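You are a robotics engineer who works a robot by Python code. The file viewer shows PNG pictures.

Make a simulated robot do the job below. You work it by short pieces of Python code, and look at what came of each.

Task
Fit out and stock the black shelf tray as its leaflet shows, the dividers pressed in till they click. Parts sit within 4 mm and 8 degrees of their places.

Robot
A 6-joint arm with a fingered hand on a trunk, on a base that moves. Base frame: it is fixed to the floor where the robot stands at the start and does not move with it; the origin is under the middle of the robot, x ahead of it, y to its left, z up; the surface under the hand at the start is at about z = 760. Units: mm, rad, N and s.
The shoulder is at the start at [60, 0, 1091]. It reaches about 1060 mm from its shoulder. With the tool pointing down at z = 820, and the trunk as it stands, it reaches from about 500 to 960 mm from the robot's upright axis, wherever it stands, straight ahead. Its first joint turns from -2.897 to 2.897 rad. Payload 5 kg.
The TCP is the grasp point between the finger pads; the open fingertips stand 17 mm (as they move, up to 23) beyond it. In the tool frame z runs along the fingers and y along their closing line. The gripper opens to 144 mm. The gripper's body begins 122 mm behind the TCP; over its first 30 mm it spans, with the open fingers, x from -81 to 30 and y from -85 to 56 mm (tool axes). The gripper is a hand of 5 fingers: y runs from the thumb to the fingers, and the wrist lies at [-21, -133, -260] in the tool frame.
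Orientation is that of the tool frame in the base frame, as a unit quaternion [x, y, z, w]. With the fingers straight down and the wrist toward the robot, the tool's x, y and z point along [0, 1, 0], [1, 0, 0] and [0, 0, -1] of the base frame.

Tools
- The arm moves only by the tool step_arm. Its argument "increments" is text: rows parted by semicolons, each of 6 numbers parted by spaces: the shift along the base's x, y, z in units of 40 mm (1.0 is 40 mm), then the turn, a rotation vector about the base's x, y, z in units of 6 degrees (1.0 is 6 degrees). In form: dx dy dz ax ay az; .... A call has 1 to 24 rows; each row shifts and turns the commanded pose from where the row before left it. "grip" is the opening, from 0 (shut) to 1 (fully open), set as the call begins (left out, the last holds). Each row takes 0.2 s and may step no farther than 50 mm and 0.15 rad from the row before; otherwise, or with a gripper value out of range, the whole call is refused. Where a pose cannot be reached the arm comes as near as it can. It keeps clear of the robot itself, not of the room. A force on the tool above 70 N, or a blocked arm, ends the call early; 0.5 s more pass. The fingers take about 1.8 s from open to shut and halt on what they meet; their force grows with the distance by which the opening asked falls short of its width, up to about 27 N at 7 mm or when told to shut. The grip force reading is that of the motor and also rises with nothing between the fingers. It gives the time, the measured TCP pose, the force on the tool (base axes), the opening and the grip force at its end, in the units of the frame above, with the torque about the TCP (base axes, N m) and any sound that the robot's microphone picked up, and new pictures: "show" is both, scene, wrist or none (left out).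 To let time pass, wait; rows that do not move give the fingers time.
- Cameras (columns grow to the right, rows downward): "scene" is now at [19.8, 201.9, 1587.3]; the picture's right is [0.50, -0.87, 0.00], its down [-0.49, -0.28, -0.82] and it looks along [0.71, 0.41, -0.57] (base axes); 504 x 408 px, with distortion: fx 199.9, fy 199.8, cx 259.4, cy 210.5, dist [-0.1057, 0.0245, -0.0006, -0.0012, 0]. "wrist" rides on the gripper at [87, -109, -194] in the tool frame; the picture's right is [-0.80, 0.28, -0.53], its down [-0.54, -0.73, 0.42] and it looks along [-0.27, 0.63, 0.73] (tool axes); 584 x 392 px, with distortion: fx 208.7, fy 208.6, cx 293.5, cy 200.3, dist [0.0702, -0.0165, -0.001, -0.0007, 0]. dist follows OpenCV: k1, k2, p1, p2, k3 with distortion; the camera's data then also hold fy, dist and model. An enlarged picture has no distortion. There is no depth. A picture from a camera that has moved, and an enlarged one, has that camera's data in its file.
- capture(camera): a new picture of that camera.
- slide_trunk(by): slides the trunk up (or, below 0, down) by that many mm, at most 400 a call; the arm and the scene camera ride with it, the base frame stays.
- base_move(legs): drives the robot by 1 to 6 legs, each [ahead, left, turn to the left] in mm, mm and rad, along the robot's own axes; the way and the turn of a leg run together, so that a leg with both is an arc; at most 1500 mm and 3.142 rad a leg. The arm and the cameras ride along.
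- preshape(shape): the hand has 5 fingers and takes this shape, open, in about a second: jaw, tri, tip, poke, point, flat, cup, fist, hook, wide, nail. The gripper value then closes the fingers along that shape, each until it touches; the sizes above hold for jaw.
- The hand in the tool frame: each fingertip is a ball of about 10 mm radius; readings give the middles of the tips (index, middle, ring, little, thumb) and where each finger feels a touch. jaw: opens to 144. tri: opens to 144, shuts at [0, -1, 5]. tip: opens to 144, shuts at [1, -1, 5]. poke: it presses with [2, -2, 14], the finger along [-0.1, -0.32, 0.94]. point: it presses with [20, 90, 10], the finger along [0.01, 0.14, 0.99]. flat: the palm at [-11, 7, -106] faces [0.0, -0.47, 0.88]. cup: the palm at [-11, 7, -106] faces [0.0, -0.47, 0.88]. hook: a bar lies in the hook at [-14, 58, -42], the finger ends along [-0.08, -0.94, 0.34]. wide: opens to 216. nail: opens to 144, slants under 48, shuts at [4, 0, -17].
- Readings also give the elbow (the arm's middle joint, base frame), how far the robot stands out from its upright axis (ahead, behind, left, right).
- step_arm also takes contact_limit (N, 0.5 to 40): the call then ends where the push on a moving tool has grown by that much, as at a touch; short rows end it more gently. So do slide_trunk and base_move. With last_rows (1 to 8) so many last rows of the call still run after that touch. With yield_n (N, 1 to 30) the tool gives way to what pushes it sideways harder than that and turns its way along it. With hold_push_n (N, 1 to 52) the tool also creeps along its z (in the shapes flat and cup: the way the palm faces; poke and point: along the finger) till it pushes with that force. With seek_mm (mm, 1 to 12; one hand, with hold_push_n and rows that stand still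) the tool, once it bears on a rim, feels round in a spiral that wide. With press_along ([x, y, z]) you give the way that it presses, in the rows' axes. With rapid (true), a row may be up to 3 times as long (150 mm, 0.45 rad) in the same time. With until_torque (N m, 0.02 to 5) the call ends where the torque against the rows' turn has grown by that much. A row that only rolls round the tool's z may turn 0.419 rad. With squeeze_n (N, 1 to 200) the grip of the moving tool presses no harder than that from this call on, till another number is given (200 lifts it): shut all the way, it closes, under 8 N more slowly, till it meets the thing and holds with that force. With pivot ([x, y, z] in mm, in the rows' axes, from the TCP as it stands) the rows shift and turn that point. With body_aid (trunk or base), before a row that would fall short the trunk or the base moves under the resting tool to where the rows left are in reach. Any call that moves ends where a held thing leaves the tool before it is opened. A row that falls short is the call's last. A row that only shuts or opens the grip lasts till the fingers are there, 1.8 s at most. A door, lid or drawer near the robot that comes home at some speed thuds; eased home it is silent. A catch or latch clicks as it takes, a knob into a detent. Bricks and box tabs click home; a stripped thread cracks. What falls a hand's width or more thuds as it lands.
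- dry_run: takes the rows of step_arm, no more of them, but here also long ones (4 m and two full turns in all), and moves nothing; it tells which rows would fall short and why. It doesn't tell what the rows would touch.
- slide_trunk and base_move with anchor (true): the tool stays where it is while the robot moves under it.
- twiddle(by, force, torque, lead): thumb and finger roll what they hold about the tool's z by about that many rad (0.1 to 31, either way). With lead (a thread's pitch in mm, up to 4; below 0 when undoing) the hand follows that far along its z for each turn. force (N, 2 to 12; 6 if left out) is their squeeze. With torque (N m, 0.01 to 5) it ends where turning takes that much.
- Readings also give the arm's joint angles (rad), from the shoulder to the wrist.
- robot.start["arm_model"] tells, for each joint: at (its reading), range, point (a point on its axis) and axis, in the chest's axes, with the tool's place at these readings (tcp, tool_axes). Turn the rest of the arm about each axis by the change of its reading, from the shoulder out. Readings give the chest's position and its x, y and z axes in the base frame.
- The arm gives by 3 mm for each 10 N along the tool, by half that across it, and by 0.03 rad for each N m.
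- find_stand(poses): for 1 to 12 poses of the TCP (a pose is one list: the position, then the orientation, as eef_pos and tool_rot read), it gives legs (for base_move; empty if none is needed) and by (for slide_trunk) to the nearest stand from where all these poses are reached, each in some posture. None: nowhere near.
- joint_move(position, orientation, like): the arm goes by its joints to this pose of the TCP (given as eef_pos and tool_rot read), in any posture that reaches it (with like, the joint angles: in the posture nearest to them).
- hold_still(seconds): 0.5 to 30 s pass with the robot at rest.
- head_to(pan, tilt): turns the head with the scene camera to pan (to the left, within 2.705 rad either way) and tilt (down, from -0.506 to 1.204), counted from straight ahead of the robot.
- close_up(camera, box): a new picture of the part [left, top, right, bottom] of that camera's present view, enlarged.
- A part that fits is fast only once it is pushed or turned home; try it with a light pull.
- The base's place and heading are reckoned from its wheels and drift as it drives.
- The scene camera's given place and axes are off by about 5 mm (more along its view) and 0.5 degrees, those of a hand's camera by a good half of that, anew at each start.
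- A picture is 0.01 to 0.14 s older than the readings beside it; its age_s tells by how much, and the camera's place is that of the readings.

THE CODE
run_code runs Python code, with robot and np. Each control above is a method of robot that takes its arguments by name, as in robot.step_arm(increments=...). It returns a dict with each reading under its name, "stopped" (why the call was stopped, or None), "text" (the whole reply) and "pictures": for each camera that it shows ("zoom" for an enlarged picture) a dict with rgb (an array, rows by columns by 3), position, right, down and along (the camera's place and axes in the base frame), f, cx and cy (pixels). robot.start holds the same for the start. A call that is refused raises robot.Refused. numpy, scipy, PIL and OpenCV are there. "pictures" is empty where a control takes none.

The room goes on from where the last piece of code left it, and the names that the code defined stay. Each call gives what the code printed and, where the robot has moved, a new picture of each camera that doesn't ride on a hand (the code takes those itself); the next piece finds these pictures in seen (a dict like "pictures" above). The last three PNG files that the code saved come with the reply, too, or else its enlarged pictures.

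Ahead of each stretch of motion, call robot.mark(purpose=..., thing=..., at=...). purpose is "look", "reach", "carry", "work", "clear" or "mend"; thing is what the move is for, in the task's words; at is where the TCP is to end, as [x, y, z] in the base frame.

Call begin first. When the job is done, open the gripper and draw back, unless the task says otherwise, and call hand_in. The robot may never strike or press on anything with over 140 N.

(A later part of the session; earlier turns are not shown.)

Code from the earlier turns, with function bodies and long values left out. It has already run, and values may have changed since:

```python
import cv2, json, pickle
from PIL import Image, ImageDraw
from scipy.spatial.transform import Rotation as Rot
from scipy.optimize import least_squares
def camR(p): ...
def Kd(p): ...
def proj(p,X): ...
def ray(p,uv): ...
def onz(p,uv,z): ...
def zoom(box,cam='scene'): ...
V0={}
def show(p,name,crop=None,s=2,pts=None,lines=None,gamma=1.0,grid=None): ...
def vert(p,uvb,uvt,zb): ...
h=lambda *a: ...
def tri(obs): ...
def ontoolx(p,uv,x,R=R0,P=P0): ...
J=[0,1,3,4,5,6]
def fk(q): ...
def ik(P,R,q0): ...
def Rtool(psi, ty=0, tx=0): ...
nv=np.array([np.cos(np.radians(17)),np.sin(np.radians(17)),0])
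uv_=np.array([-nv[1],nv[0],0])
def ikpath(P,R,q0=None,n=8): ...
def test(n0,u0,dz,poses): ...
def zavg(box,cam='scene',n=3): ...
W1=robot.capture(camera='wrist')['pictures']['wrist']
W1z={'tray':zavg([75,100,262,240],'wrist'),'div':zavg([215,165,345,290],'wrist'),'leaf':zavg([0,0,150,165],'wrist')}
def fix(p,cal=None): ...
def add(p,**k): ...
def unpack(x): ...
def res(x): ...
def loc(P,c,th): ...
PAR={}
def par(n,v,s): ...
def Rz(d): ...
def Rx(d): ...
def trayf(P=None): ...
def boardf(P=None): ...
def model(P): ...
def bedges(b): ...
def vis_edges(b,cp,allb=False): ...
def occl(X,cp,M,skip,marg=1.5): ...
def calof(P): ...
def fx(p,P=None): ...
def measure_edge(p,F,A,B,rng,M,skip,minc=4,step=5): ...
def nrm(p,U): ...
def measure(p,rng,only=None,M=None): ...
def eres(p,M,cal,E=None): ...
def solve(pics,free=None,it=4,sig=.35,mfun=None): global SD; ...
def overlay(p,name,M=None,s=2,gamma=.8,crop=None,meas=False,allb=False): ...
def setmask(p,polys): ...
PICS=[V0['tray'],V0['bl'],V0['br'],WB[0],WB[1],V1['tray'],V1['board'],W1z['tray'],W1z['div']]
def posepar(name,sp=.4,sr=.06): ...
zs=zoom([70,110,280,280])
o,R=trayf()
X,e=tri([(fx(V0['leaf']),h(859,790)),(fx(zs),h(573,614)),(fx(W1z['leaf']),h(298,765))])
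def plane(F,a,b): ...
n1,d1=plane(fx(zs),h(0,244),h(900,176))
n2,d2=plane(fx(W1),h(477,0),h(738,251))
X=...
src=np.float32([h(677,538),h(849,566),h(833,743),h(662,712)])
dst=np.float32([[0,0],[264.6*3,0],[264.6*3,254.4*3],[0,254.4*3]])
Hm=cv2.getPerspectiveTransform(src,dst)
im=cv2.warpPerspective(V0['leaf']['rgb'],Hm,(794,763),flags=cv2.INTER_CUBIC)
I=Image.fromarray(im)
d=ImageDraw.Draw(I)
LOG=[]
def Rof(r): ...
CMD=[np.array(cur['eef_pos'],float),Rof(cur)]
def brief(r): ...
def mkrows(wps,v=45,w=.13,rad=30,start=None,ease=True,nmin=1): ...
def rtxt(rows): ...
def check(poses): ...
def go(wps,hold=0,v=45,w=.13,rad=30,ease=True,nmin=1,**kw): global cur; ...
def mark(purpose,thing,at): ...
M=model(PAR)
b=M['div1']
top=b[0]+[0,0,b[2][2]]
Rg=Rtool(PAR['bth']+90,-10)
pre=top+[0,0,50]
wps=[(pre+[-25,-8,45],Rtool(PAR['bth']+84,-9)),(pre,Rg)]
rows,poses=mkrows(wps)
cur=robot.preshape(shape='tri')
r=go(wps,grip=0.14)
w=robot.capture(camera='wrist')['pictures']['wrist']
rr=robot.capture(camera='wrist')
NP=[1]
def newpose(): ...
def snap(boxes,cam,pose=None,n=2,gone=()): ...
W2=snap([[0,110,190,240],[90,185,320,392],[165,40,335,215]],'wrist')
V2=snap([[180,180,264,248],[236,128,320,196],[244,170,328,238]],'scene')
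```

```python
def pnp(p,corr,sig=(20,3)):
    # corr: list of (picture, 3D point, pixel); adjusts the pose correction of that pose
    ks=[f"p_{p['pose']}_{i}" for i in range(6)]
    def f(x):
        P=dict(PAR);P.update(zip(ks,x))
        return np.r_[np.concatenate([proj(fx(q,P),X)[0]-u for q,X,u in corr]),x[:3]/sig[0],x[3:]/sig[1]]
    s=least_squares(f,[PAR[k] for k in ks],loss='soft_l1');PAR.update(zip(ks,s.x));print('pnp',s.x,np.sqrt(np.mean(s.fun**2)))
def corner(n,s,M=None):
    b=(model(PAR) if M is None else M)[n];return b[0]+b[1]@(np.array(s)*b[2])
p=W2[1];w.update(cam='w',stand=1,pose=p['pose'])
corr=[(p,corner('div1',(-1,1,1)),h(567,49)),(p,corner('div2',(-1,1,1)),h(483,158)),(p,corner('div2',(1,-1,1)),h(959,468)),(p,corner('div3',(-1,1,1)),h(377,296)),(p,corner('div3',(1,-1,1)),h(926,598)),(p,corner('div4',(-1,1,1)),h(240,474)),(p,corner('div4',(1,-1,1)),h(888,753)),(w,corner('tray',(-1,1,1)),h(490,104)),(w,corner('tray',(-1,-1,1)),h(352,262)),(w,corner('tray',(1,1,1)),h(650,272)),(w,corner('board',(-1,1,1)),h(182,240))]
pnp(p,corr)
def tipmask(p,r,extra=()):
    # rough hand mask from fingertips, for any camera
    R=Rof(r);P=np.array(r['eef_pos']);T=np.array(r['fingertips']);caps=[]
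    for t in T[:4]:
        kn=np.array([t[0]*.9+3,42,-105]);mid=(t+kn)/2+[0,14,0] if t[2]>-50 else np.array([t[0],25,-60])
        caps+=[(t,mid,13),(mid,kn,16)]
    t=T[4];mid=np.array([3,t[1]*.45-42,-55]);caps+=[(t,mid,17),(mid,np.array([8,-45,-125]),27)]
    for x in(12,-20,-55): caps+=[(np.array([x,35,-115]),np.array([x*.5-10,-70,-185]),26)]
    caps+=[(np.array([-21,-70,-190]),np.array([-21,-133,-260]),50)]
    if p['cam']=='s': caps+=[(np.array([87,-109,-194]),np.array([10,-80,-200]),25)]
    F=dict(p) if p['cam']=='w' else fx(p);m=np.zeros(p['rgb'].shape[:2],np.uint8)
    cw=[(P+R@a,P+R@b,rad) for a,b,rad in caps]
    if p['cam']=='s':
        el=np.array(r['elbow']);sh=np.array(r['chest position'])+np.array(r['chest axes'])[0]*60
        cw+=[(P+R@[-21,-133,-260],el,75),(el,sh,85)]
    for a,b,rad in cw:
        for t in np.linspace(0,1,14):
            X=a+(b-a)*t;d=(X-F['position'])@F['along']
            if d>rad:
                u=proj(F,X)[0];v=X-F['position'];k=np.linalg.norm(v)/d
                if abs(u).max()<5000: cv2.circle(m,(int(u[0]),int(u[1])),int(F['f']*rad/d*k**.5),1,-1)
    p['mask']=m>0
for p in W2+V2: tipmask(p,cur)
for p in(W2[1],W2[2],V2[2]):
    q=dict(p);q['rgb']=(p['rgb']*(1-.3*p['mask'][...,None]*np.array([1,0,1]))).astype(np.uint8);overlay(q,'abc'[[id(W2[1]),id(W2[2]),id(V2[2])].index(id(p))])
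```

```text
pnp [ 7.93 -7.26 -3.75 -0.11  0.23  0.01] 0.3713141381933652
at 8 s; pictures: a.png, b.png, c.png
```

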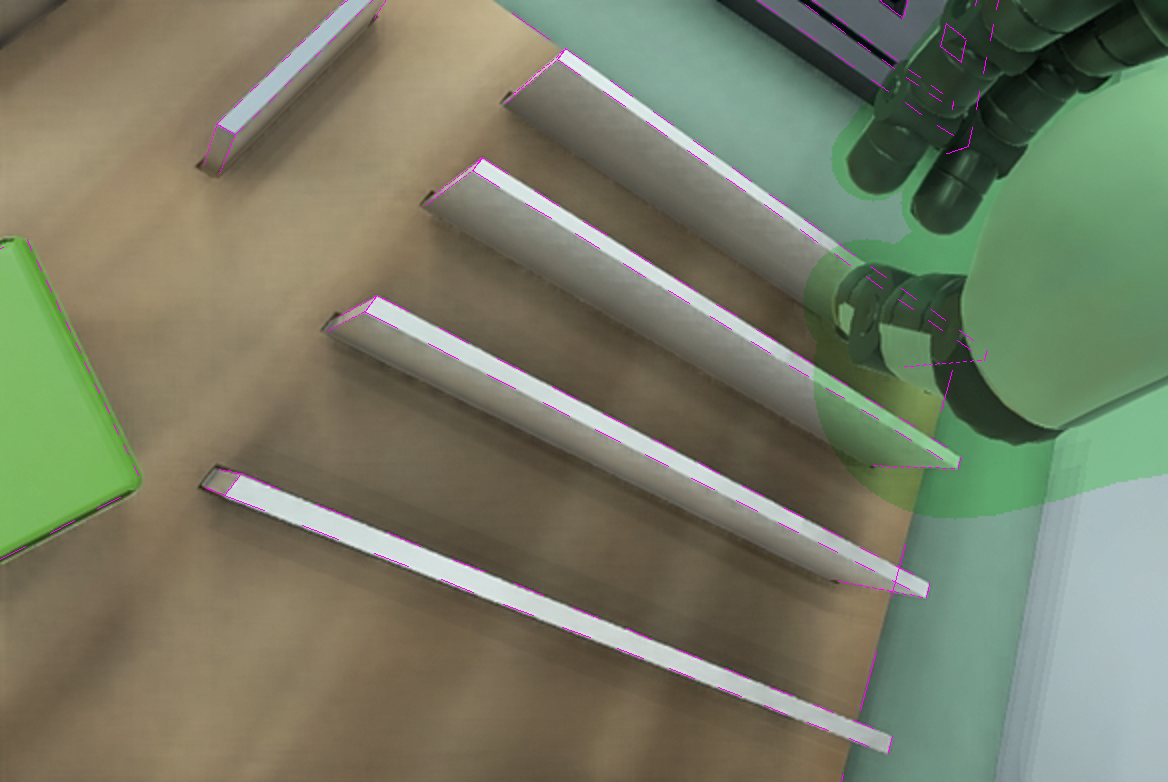

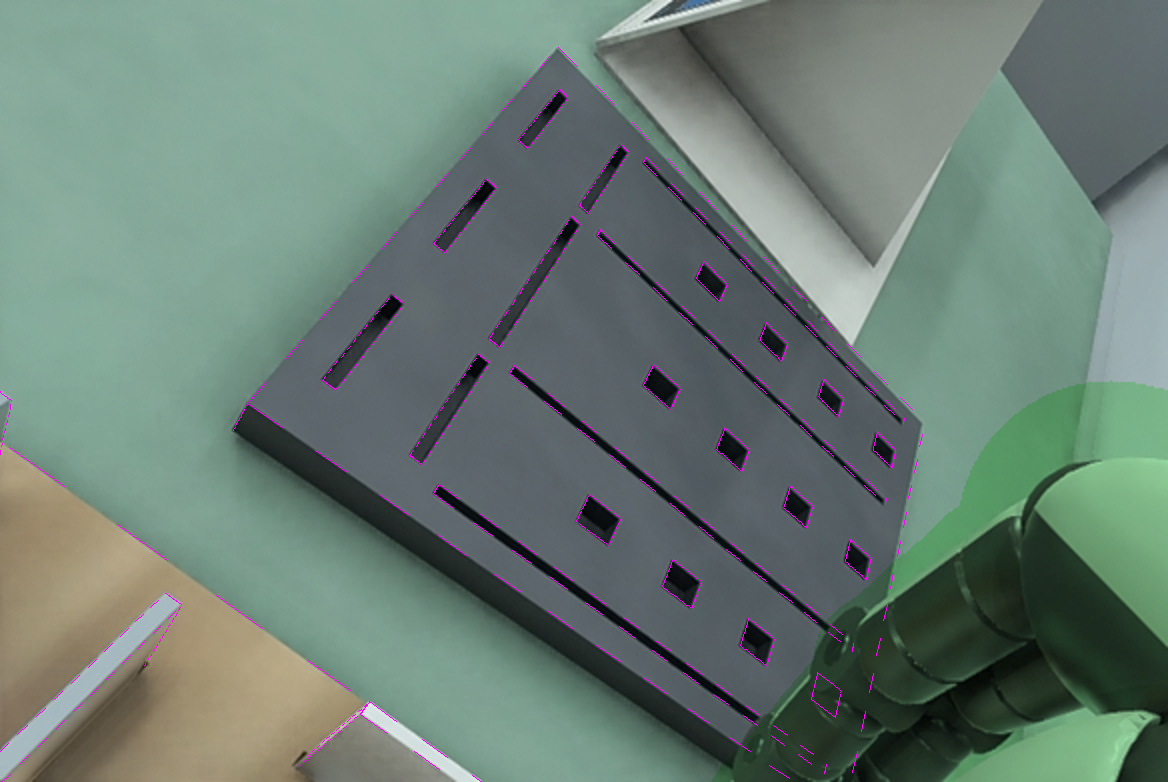

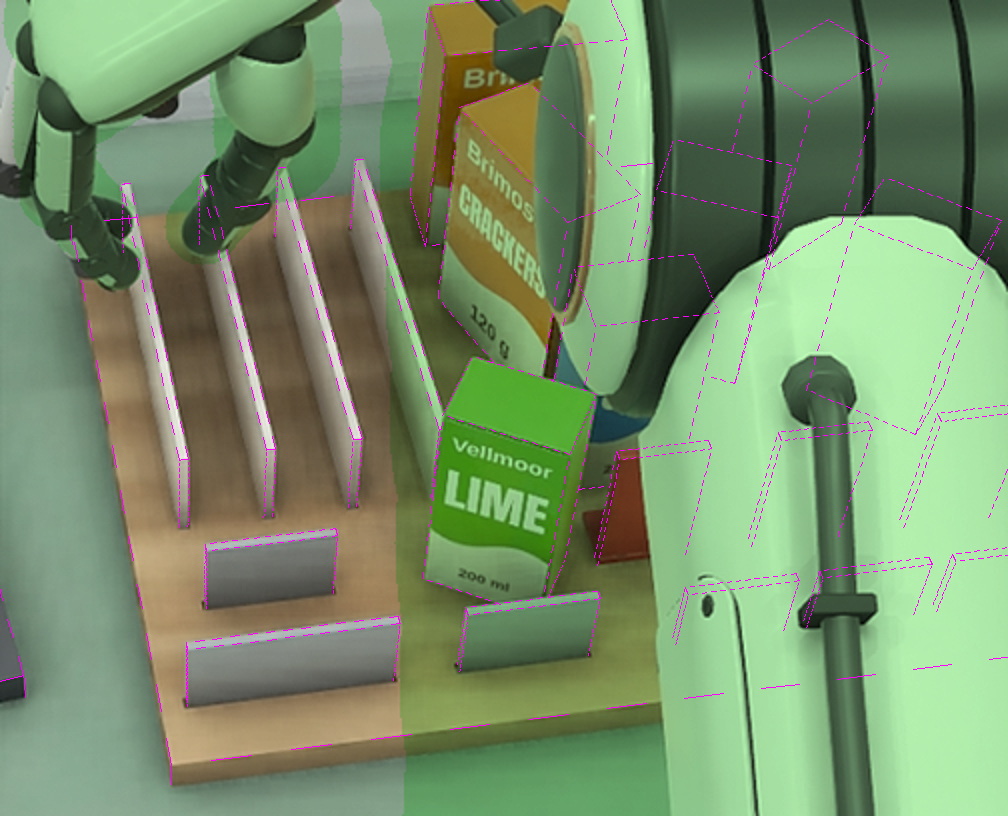

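```python
PICS+=W2+[V2[0],V2[2]]
for p in W2: p['sg']=1.3
for p in W2+[V2[0],V2[2]]: measure(p,2.5)
print(solve(PICS))
for p in PICS: measure(p,1.8)
print(solve(PICS))
def pp(f): print(', '.join(f'{k}={PAR[k]:.2f}({SD.get(k,0):.2f})' for k in PAR if f(k)))
pp(lambda k:not k.startswith('p_'));pp(lambda k:k.startswith('p_'))
def tips(r): return np.array(r['eef_pos'])+np.array(r['fingertips'])@Rof(r).T
def showtips(p,r,name,crop=None,s=3,F=None):
    F=F or fix(p,{k:v for k,v in calof(PAR).items() if not k.startswith('p_')});L=[]
    for X in tips(r)[[0,1,4]]:
        v=X-F['position'];v/=np.linalg.norm(v);a=np.cross(v,[0,0,1]);a/=np.linalg.norm(a);b=np.cross(v,a)
        t=np.linspace(0,2*np.pi,40)[:,None];L.append(proj(F,X+10*(np.cos(t)*a+np.sin(t)*b)))
    show(p,name,crop=crop,s=s,lines=L,gamma=.6)
zt=snap([[255,195,352,292]],'wrist',pose=W2[0]['pose'])[0]
showtips(zt,cur,'a',s=2);showtips(V2[2],cur,'b',crop=[0,0,200,170],s=5)
```

```text
[0.09, 0.18, 0.21, 0.09, 0.1, 0.07, 0.11, 0.06, 0.09, 0.26, 0.11, 0.12, 0.07, 0.09]
[0.09, 0.18, 0.21, 0.09, 0.1, 0.07, 0.11, 0.06, 0.1, 0.24, 0.1, 0.11, 0.07, 0.09]
s0=1.87(1.04), s1=-4.35(1.50), s2=-1.98(1.76), s3=-0.20(0.04), s4=-0.09(0.07), s5=-0.08(0.07), w0=-2.30(1.38), w1=1.26(0.75), w2=-1.41(1.59), w3=0.12(0.06), w4=0.06(0.05), w5=0.32(0.07), odo0=-2.77(0.65), odo1=-3.14(0.61), odo2=-0.19(0.05), tx=719.99(0.58), ty=676.72(0.59), tz=771.79(2.33), tth=22.99(0.09), tD=125.62(0.20), tW=130.71(0.20), tT=15.50(2.12), sa0=-70.70(0.21), sa1=110.96(0.39), sb1=49.29(0.08), sb2=115.64(0.18), sw=4.65(0.06), pa=-80.45(0.15), pw=4.58(0.08), pl1=45.10(2.00), pl2=28.35(0.24), lb=82.46(0.13), ga=-112.62(0.19), gw=4.55(0.07), gl=24.49(0.16), ha=-18.15(0.09), hs=40.26(0.07), hsm=40.23(0.08), ham=-18.09(0.12), hw=7.33(0.03), hd=7.30(0.03), bn=886.64(0.64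), bu=37.39(0.59), bth=16.83(0.09), bD=165.85(0.26), bW=201.16(0.30), bT=13.50(2.12), dn=50.51(0.16), du=176.29(0.28), ds=38.39(0.08), dL=90.51(0.17), dt=1.97(0.02), dH=45.07(0.15), pt=1.94(0.02), pH=39.12(0.14), pL1=44.06(0.08), pL2=28.02(0.05), rw=19.89(0.05), rt=2.42(0.06), rH=69.50(0.40), gt=1.98(0.05), gH=34.06(0.46), gL=24.03(0.07), cw=26.75(0.05), cd=18.19(0.05), cH=104.69(0.18), kw=43.05(0.08), kd=18.92(0.06), kH=118.91(0.26), plLa=-135.69(0.24), plLb=145.89(0.22), plSa=-135.65(0.25), plSb=45.22(0.12), plS2a=-85.42(0.18), plS2b=145.86(0.22), red1a=-87.55(0.37), red1b=-20.19(0.11), red2a=-87.64(0.39), red2b=-90.51(0.20), red3a=-87.53(0.41), red3b=-160.90(0.29), tag1a=-135.61(0.43), tag1b=-45.31(0.16), tag2a=-135.63(0.43), tag2b=-103.68(0.23), tag3a=-135.65(0.44), tag3b=-162.14(0.31), lime1x=743.19(0.52), lime1y=313.56(0.52), lime1t=-15.71(0.15), soy1x=817.75(0.62), soy1y=263.80(0.61), soy1t=16.69(0.21), lime2x=894.85(0.73), lime2y=229.67(0.70), lime2t=-11.85(0.26), soy2x=984.69(0.87), soy2y=184.18(0.84), soy2t=46.78(0.26), cr1x=885.72(0.67), cr1y=308.92(0.65), cr1t=-54.16(0.13), cr2x=975.78(0.79), cr2y=322.01(0.75), cr2t=15.96(0.22), lime3x=877.49(0.79), lime3y=142.10(0.75), lime3t=-24.23(0.26), d1lean=0.23(0.13), d2lean=0.02(0.09), d3lean=-0.14(0.10), d4lean=-0.28(0.14)
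p_s0_0=0.16(0.39), p_s0_1=-0.06(0.38), p_s0_2=0.16(0.33), p_s0_3=0.02(0.04), p_s0_4=0.00(0.04), p_s0_5=-0.01(0.05), p_w0_0=-0.18(0.39), p_w0_1=0.04(0.38), p_w0_2=0.55(0.29), p_w0_3=0.03(0.04), p_w0_4=0.00(0.04), p_w0_5=-0.00(0.05), p_s1_0=0.11(0.33), p_s1_1=0.02(0.35), p_s1_2=-0.16(0.31), p_s1_3=0.01(0.04), p_s1_4=0.00(0.04), p_s1_5=-0.01(0.04), p_w1_0=0.16(0.38), p_w1_1=-0.04(0.37), p_w1_2=-0.11(0.30), p_w1_3=-0.07(0.04), p_w1_4=0.05(0.04), p_w1_5=0.03(0.04), p_wk2_0=0.01(0.40), p_wk2_1=-0.05(0.39), p_wk2_2=-0.50(0.33), p_wk2_3=0.05(0.04), p_wk2_4=0.03(0.04), p_wk2_5=-0.01(0.04), p_sk3_0=-0.23(0.33), p_sk3_1=0.08(0.35), p_sk3_2=0.07(0.32), p_sk3_3=-0.02(0.04), p_sk3_4=-0.00(0.04), p_sk3_5=0.02(0.04)
at 8 s; pictures: a.png, b.png
```

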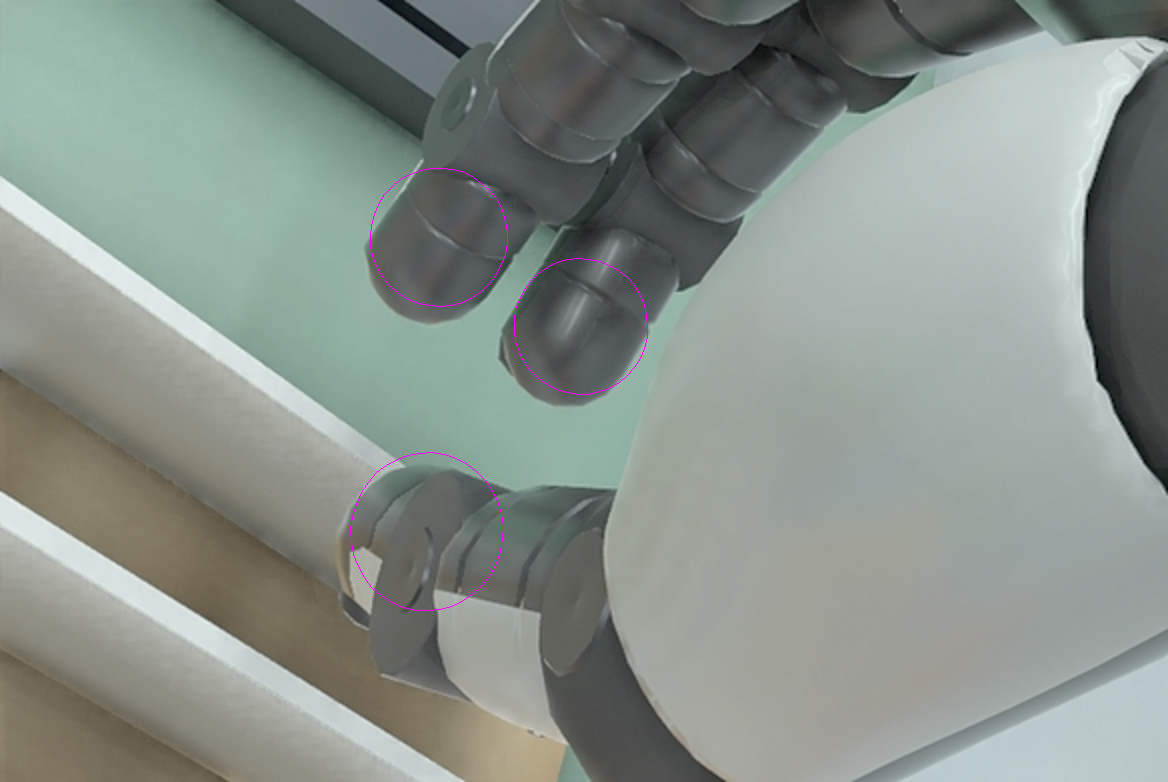

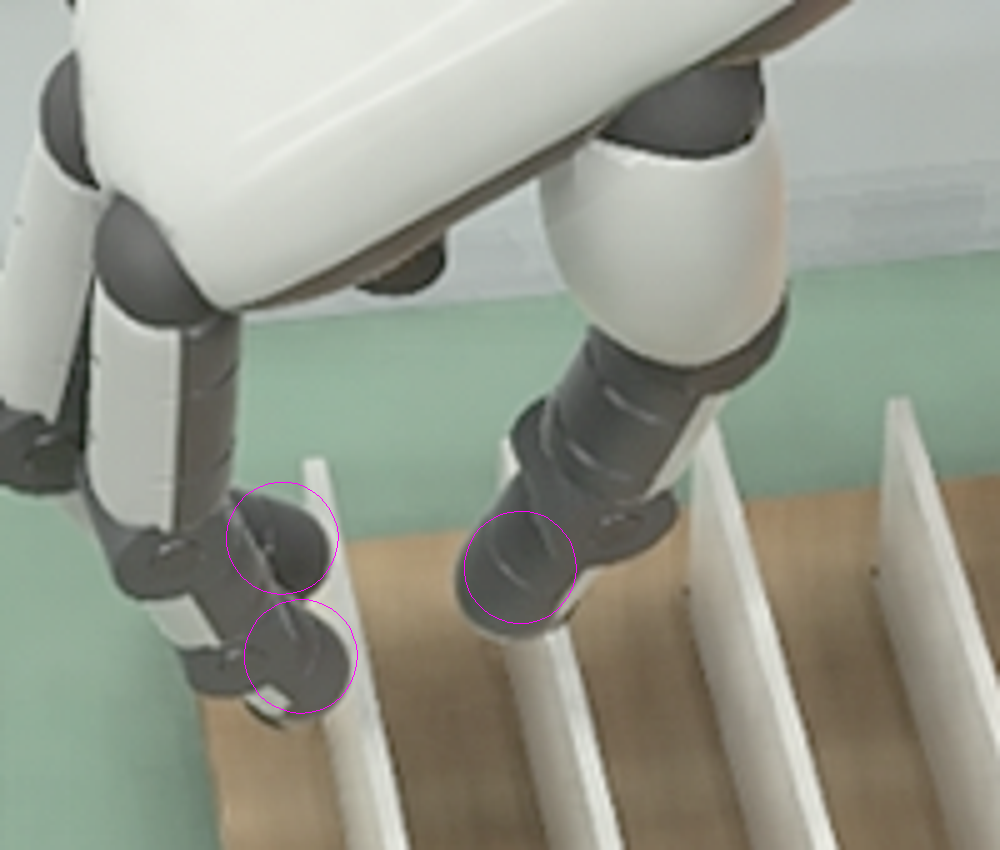

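```python
Rc=Rof(cur);Pc=np.array(cur['eef_pos']);f5=lambda x,y:np.array([x,y])/5-.4
for n,a,b in[('thumb dist joint',h(418,562),f5(625,520)),('index dist joint',h(460,100),f5(240,657))]:
    X,e=tri([(fx(zt),a),(fx(V2[2]),b)]);print(n,Rc.T@(X-Pc),e)
G=fx(V2[2])
print('thumb outer',ontoolx(G,[f5(*q) for q in[(570,615),(590,570),(678,515),(720,400),(788,310),(790,200)]],3,Rc,Pc))
print('index outer',ontoolx(G,[f5(*q) for q in[(250,710),(185,680),(115,575),(90,450),(95,240)]],15,Rc,Pc))
print('mid outer',ontoolx(fx(V2[1]),[h(*q) for q in[(88,660),(100,600),(115,545)]],-12,Rc,Pc))
print('back',ontoolx(fx(V2[1]),[h(*q) for q in[(123,490),(135,470)]],-30,Rc,Pc),ontoolx(fx(V2[1]),[h(148,440)],-55,Rc,Pc))
zh=snap([[240,158,290,198]],'scene',pose=V2[0]['pose'])[0];show(zh,'a',gamma=.6)
```

```text
thumb dist joint [ 11.88 -36.61 -22.09] [np.float64(0.1), np.float64(0.1)]
index dist joint [22.84 32.36 -8.48] [np.float64(0.3), np.float64(0.3)]
thumb outer [[  3.   -29.9   15.82]
 [  3.   -33.     3.1 ]
 [  3.   -48.21 -10.19]
 [  3.   -53.81 -41.22]
 [  3.   -64.11 -63.5 ]
 [  3.   -62.39 -91.72]]
index outer [[  15.     29.87   17.72]
 [  15.     41.38    6.69]
 [  15.     52.99  -25.62]
 [  15.     56.28  -60.27]
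 [  15.     53.91 -112.96]]
mid outer [[ -12.     73.63  -45.71]
 [ -12.     66.78  -84.08]
 [ -12.     59.24 -116.93]]
back [[ -30.     53.47 -129.23]
 [ -30.     48.23 -140.05]] [[ -55.     40.16 -130.6 ]]
at 8 s; pictures: a.png
```

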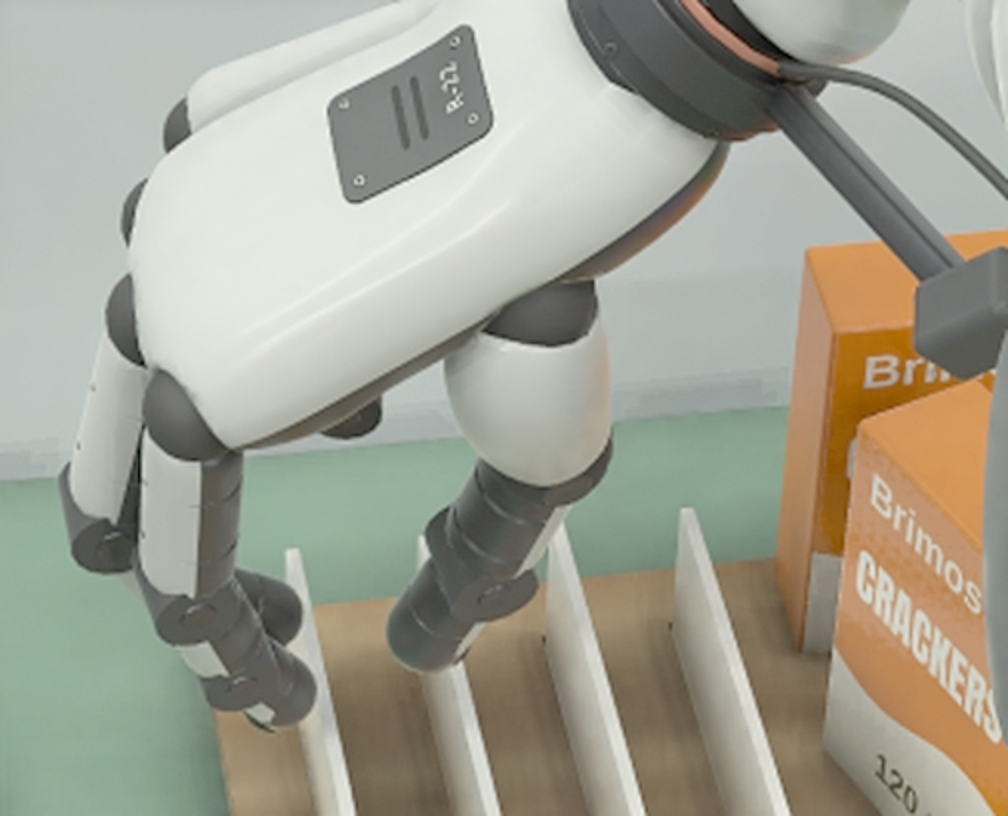

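```python
X,e=tri([(fx(W2[2]),h(875,266)),(fx(W1z['leaf']),h(481,423))]);o,R=trayf();print('strut foot',R.T@(X-o),e)
X,e=tri([(fx(V0['leaf']),h(915,167)),(fx(zs),h(513,339))]);print('leaf top',R.T@(X-o),e)
X,e=tri([(fx(V0['leaf']),h(859,790)),(fx(zs),h(573,614)),(fx(W1z['leaf']),h(298,765))]);print('leaf bot',R.T@(X-o),e)
X,e=tri([(fx(V0['leaf']),h(1006,535)),(fx(zs),h(592,484)),(fx(W1z['leaf']),h(671,528))]);print('leaf base back',R.T@(X-o),e)
v=ray(fx(W2[2]),h(1040,0))[0];cp=fx(W2[2])['position'];v=R.T@v;cp=R.T@(cp-o);print([cp+v*(bb-cp[1])/v[1] for bb in(190,205,220)])
def sync(): CMD[0]=np.array(cur['eef_pos'],float);CMD[1]=Rof(cur)
M=model(PAR);b=M['div1'];top=b[0]+[0,0,b[2][2]];print(top)
Rg=Rtool(PAR['bth']+90,-10);G1=top+[0,0,-7]
sync();mark('reach','first divider',G1)
r=go([(top+[0,0,26],Rg),(G1,Rg)],v=22,rad=10,grip=0.11,hold=1)
print(r['fingertips'])
Wg=snap([[170,180,360,330]],'wrist')[0];tipmask(Wg,cur);overlay(Wg,'a')
```

```text
strut foot [ 74.39 244.17 -13.9 ] [np.float64(0.4), np.float64(0.4)]
leaf top [ 41.48 168.49 243.08] [np.float64(0.1), np.float64(0.1)]
leaf bot [-113.15  184.71  -18.5 ] [np.float64(1.5), np.float64(1.6), np.float64(0.7)]
leaf base back [ 77.39 161.48 -18.35] [np.float64(1.2), np.float64(0.6), np.float64(1.1)]
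[array([ 16.48, 190.  , 150.26]), array([ 19.74, 205.  , 147.01]), array([ 23.  , 220.  , 143.75])]
[834.31 478.23 814.86]
time_s=9.6 | stopped=None | eef_pos=[835.0, 478.7, 806.4] | tool_rot=[-0.146, 0.986, 0.015, 0.085] | force=[-0.4, 0.1, -0.1] | ft_torque=[-0.01, 0.0, 0.01] | gripper_width=17.5 | grip_force=0.1 {"joints allow a turn about the tool's z of": [1.222, -0.349]}
   off cmd [ 0.69  0.47 -1.46] [0.23 0.18 0.04]
[[11.8, 17.7, 4.8], [-13.9, 17.5, 4.4], [-34.9, -10.2, -78.9], [-51.7, -11.8, -87.9], [0.5, -19.5, 4.4]]
at 10 s; pictures: scene, a.png
```

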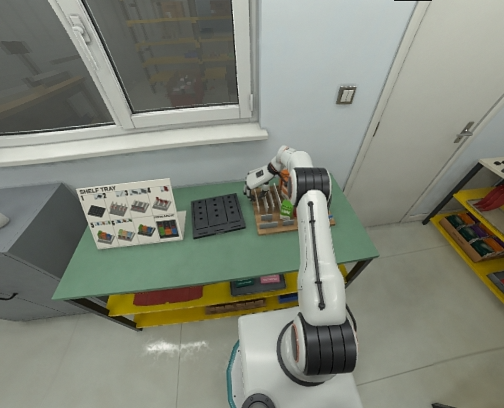

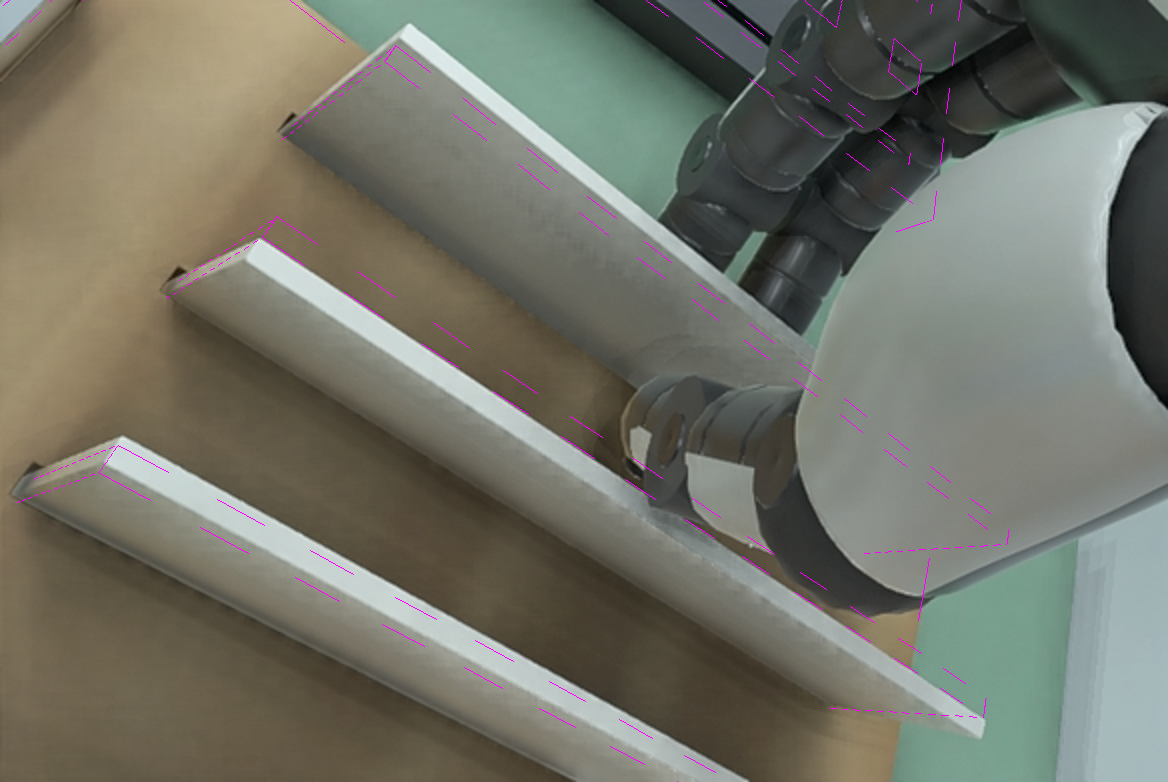

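```python
print(cur['text'])
Vg=snap([[244,172,300,217]],'scene')[0];tipmask(Vg,cur);overlay(Vg,'a')
Wg2=snap([[0,110,190,260],[165,40,335,215]],'wrist',pose=Wg['pose'])
for p in Wg2: tipmask(p,cur);p['ignore']={'div1','div2'}
Wg['ignore']={'div1','div2'}
po=Wg['pose']
for rng in(6,3,2):
    for p in Wg2+[Wg]: measure(p,rng)
    print(solve(Wg2+[Wg],free=lambda k:k.startswith('p_'+po+'_')))
pp(lambda k:k.startswith('p_'+po+'_'))
overlay(Wg,'b');showtips(Vg,cur,'c',s=2)
```

```text
time_s: 9.6
eef_pos: [835.0, 478.7, 806.4]
tool_rot: [-0.146, 0.986, 0.015, 0.085]
force: [-0.4, 0.1, -0.1]
ft_torque: [-0.01, 0.0, 0.01]
gripper_width: 17.5
grip_force: 0.1
shape: tri
fingertips: [[11.8, 17.7, 4.8], [-13.9, 17.5, 4.4], [-34.9, -10.2, -78.9], [-51.7, -11.8, -87.9], [0.5, -19.5, 4.4]]
joint angles: [0.134, 1.073, 0.0, 0.988, 0.368, 1.347, -2.496]
elbow: [472.0, 283.6, 1226.2]
joints allow a turn about the tool's z of: [1.222, -0.349]
trunk travel left (down, up): [-500.0, 90.0]
robot x, y, heading: [91.7, 215.3, 0.291]
stands out: [857.0, 319.0, 319.0, 319.0]
chest position: [92.1, 216.7, 1091.2]
chest axes: [[0.9584, 0.2855, -0.0019], [-0.2855, 0.9584, -0.0002], [0.0017, 0.0008, 1.0]]
head pan, tilt: [-0.15, 0.85]
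[0.3, 0.17, 0.13]
[0.26, 0.11, 0.13]
[0.26, 0.11, 0.13]
p_wk4_0=0.50(0.05), p_wk4_1=-0.89(0.03), p_wk4_2=-1.41(0.07), p_wk4_3=0.04(0.01), p_wk4_4=-0.12(0.02), p_wk4_5=-0.07(0.01)
at 10 s; pictures: a.png, b.png, c.png
```

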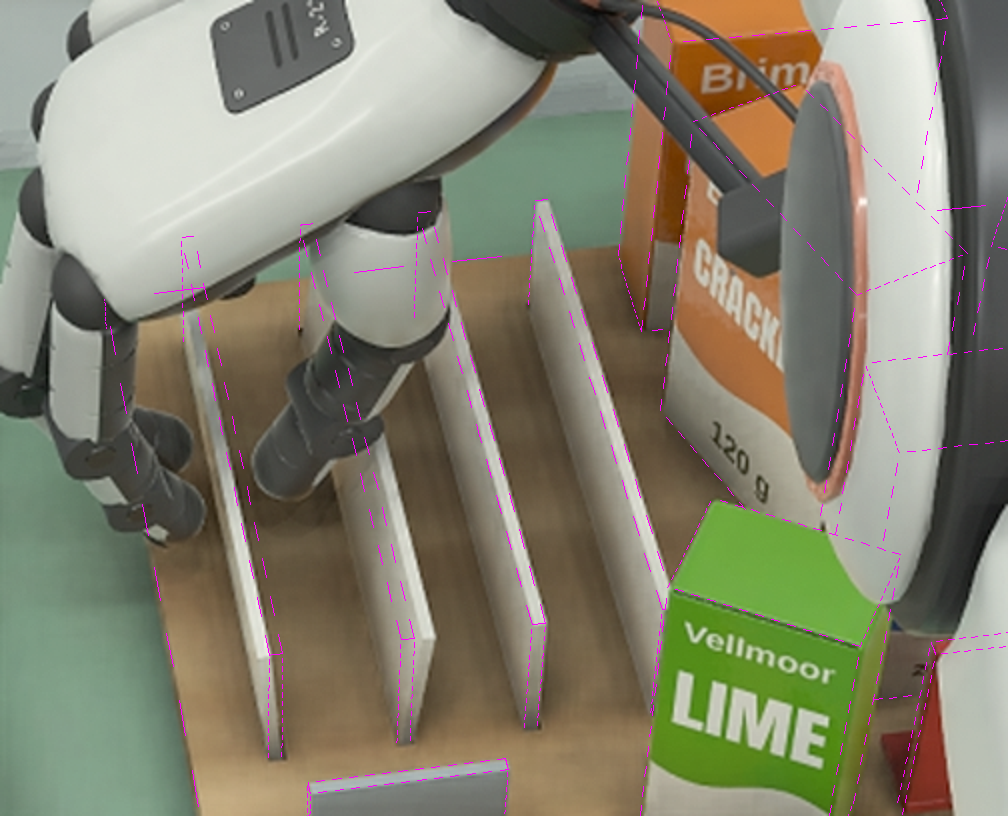

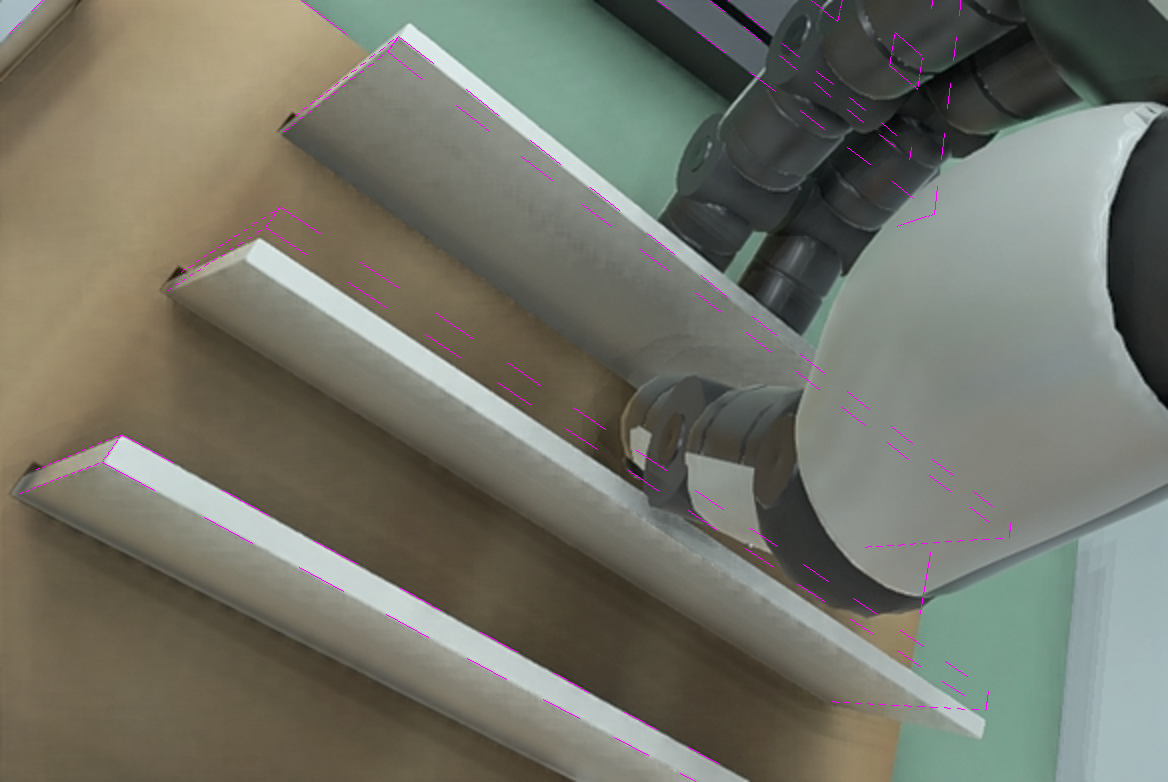

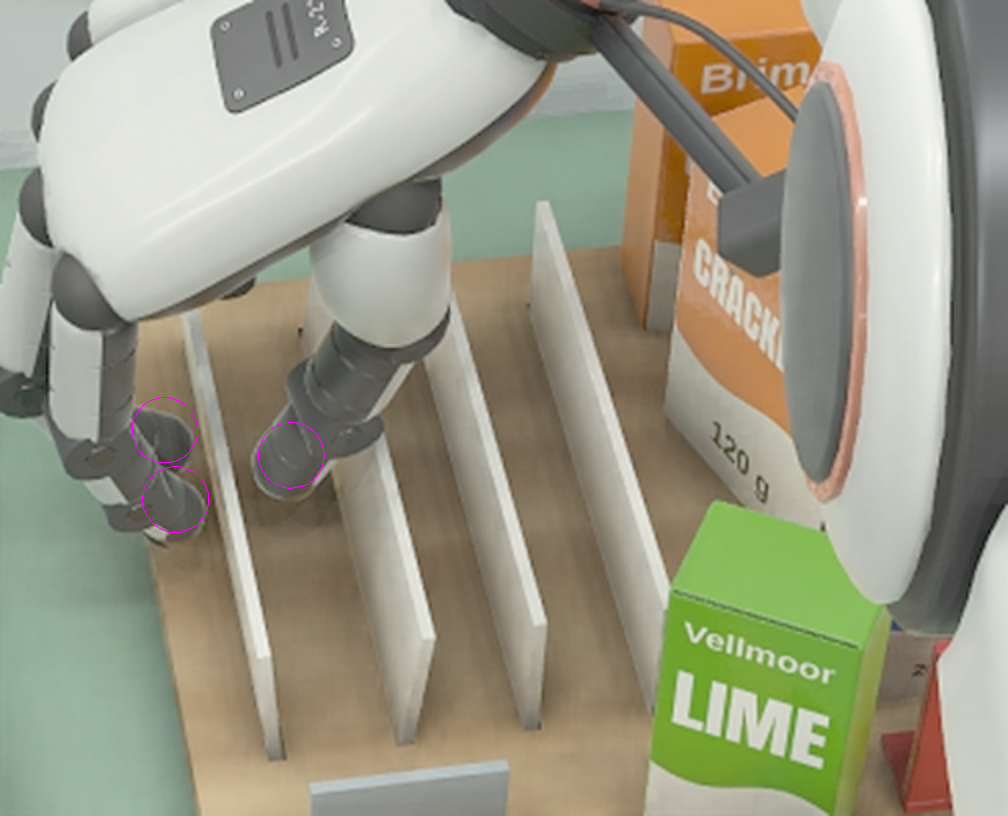

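```python
mark('reach','first divider',CMD[0])
r=robot.step_arm(increments='0 0 0 0 0 0',grip=0.0);cur=r;brief(r);print(r['fingertips'])
Hg=snap([[170,180,360,330]],'wrist',gone={'div1'})[0];show(Hg,'a')
```

```text
time_s=10.9 | stopped=None | eef_pos=[834.9, 479.0, 806.3] | tool_rot=[-0.147, 0.985, 0.015, 0.085] | force=[0.3, 1.1, -0.6] | ft_torque=[-0.01, 0.0, 0.03] | gripper_width=2.4 | grip_force=27.0 {'mean force': [-0.21, 0.01, 0.17], 'touch': [[11.9, 1.2, 4.9], [-12.7, 1.3, 5.0], None, None, [0.0, -3.2, 3.0]], "joints allow a turn about the tool's z of": [1.222, -0.349]}
[[11.9, 7.0, 4.7], [-13.3, 8.1, 5.9], [-35.5, -10.7, -82.0], [-51.0, -11.3, -90.6], [0.1, -10.7, 3.0]]
at 11 s; pictures: scene, a.png
```

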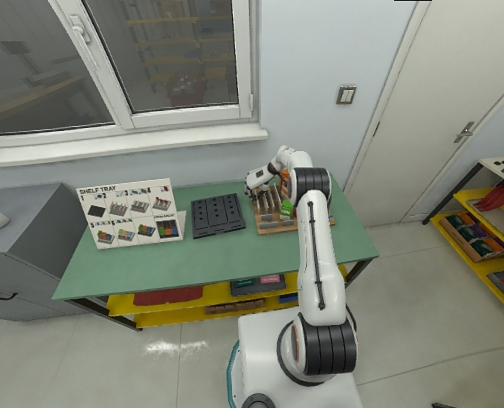

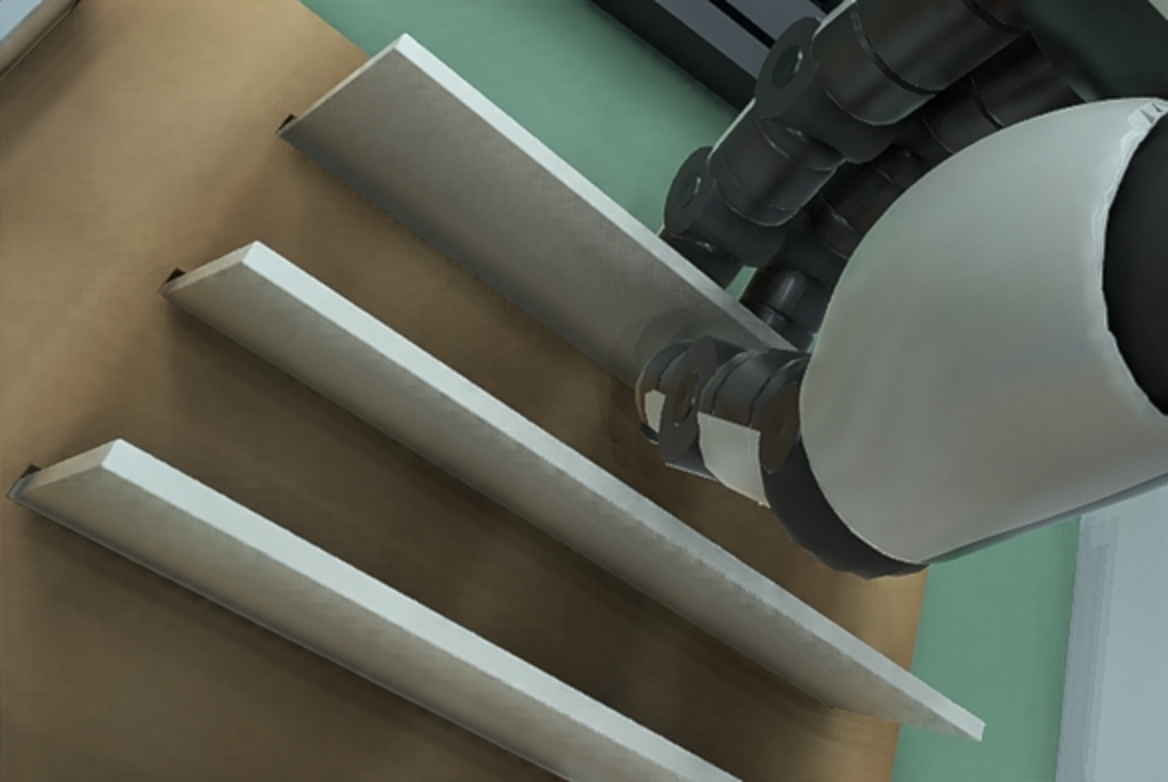

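```python
M=model(PAR);sl=M['slot2'][0]
Rp=Rtool(PAR['tth']+90,-10);hov=sl+[0,0,70]
sync();P=CMD[0].copy()
mark('carry','first divider',sl+[0,0,37])
go([(P+[0,0,16],None)],v=8,ease=False,hold=0) if False else None
rows1,ps1=mkrows([(P+[0,0,18],None)],v=9,ease=False)
rows2,ps2=mkrows([(P+[0,0,56],None),(hov+[0,0,16],Rp),(hov,Rp)],v=36,rad=22,start=ps1[-1])
check(ps1+ps2)
def run(rows,last,**kw):
    global cur
    assert len(rows)<=24,len(rows)
    r=robot.step_arm(increments=rtxt(rows),**kw);cur=r;LOG.append(r)
    if r['stopped']: sync()
    else: CMD[0],CMD[1]=last[0].copy(),last[1].copy()
    brief(r);print('   off cmd',np.array(r['eef_pos'])-last[0],np.degrees(Rot.from_matrix(Rof(r)@last[1].T).as_rotvec()))
    return r
r=run(rows1+rows2+[np.zeros(6)],ps2[-1]);print(r['fingertips'])
w=robot.capture(camera='wrist')['pictures']['wrist'];show(w,'a')
H1=snap([[165,170,365,345]],'wrist',gone={'div1'});show(H1[0],'b',gamma=.7)
Vh=snap([[178,175,262,243]],'scene',gone={'div1'})[0];show(Vh,'c',gamma=.7)
```

```text
ik err 0.0 min [-0.26  0.94  0.98  0.33  1.15 -2.49] max [ 0.13  1.06  1.1   0.45  1.4  -2.19] step [0.05 0.04 0.04 0.03 0.05 0.04]
time_s=14.1 | stopped=None | eef_pos=[719.9, 728.0, 840.8] | tool_rot=[-0.197, 0.977, 0.018, 0.082] | force=[-0.2, -0.3, 0.3] | ft_torque=[-0.01, 0.0, 0.01] | gripper_width=1.6 | grip_force=27.2 {'touch': [[11.5, 0.8, 4.5], [-12.2, 1.2, 5.6], None, None, [-0.9, -3.2, 4.0]], "joints allow a turn about the tool's z of": [2.793, -0.349]}
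   off cmd [ 0.63 -1.96 -0.99] [ 0.01  0.41 -0.18]
[[12.2, 8.6, 5.6], [-13.3, 8.1, 5.9], [-34.2, -6.9, -93.3], [-51.8, -6.7, -100.2], [0.1, -10.7, 3.0]]
at 14 s; pictures: scene, a.png, b.png, c.png
```

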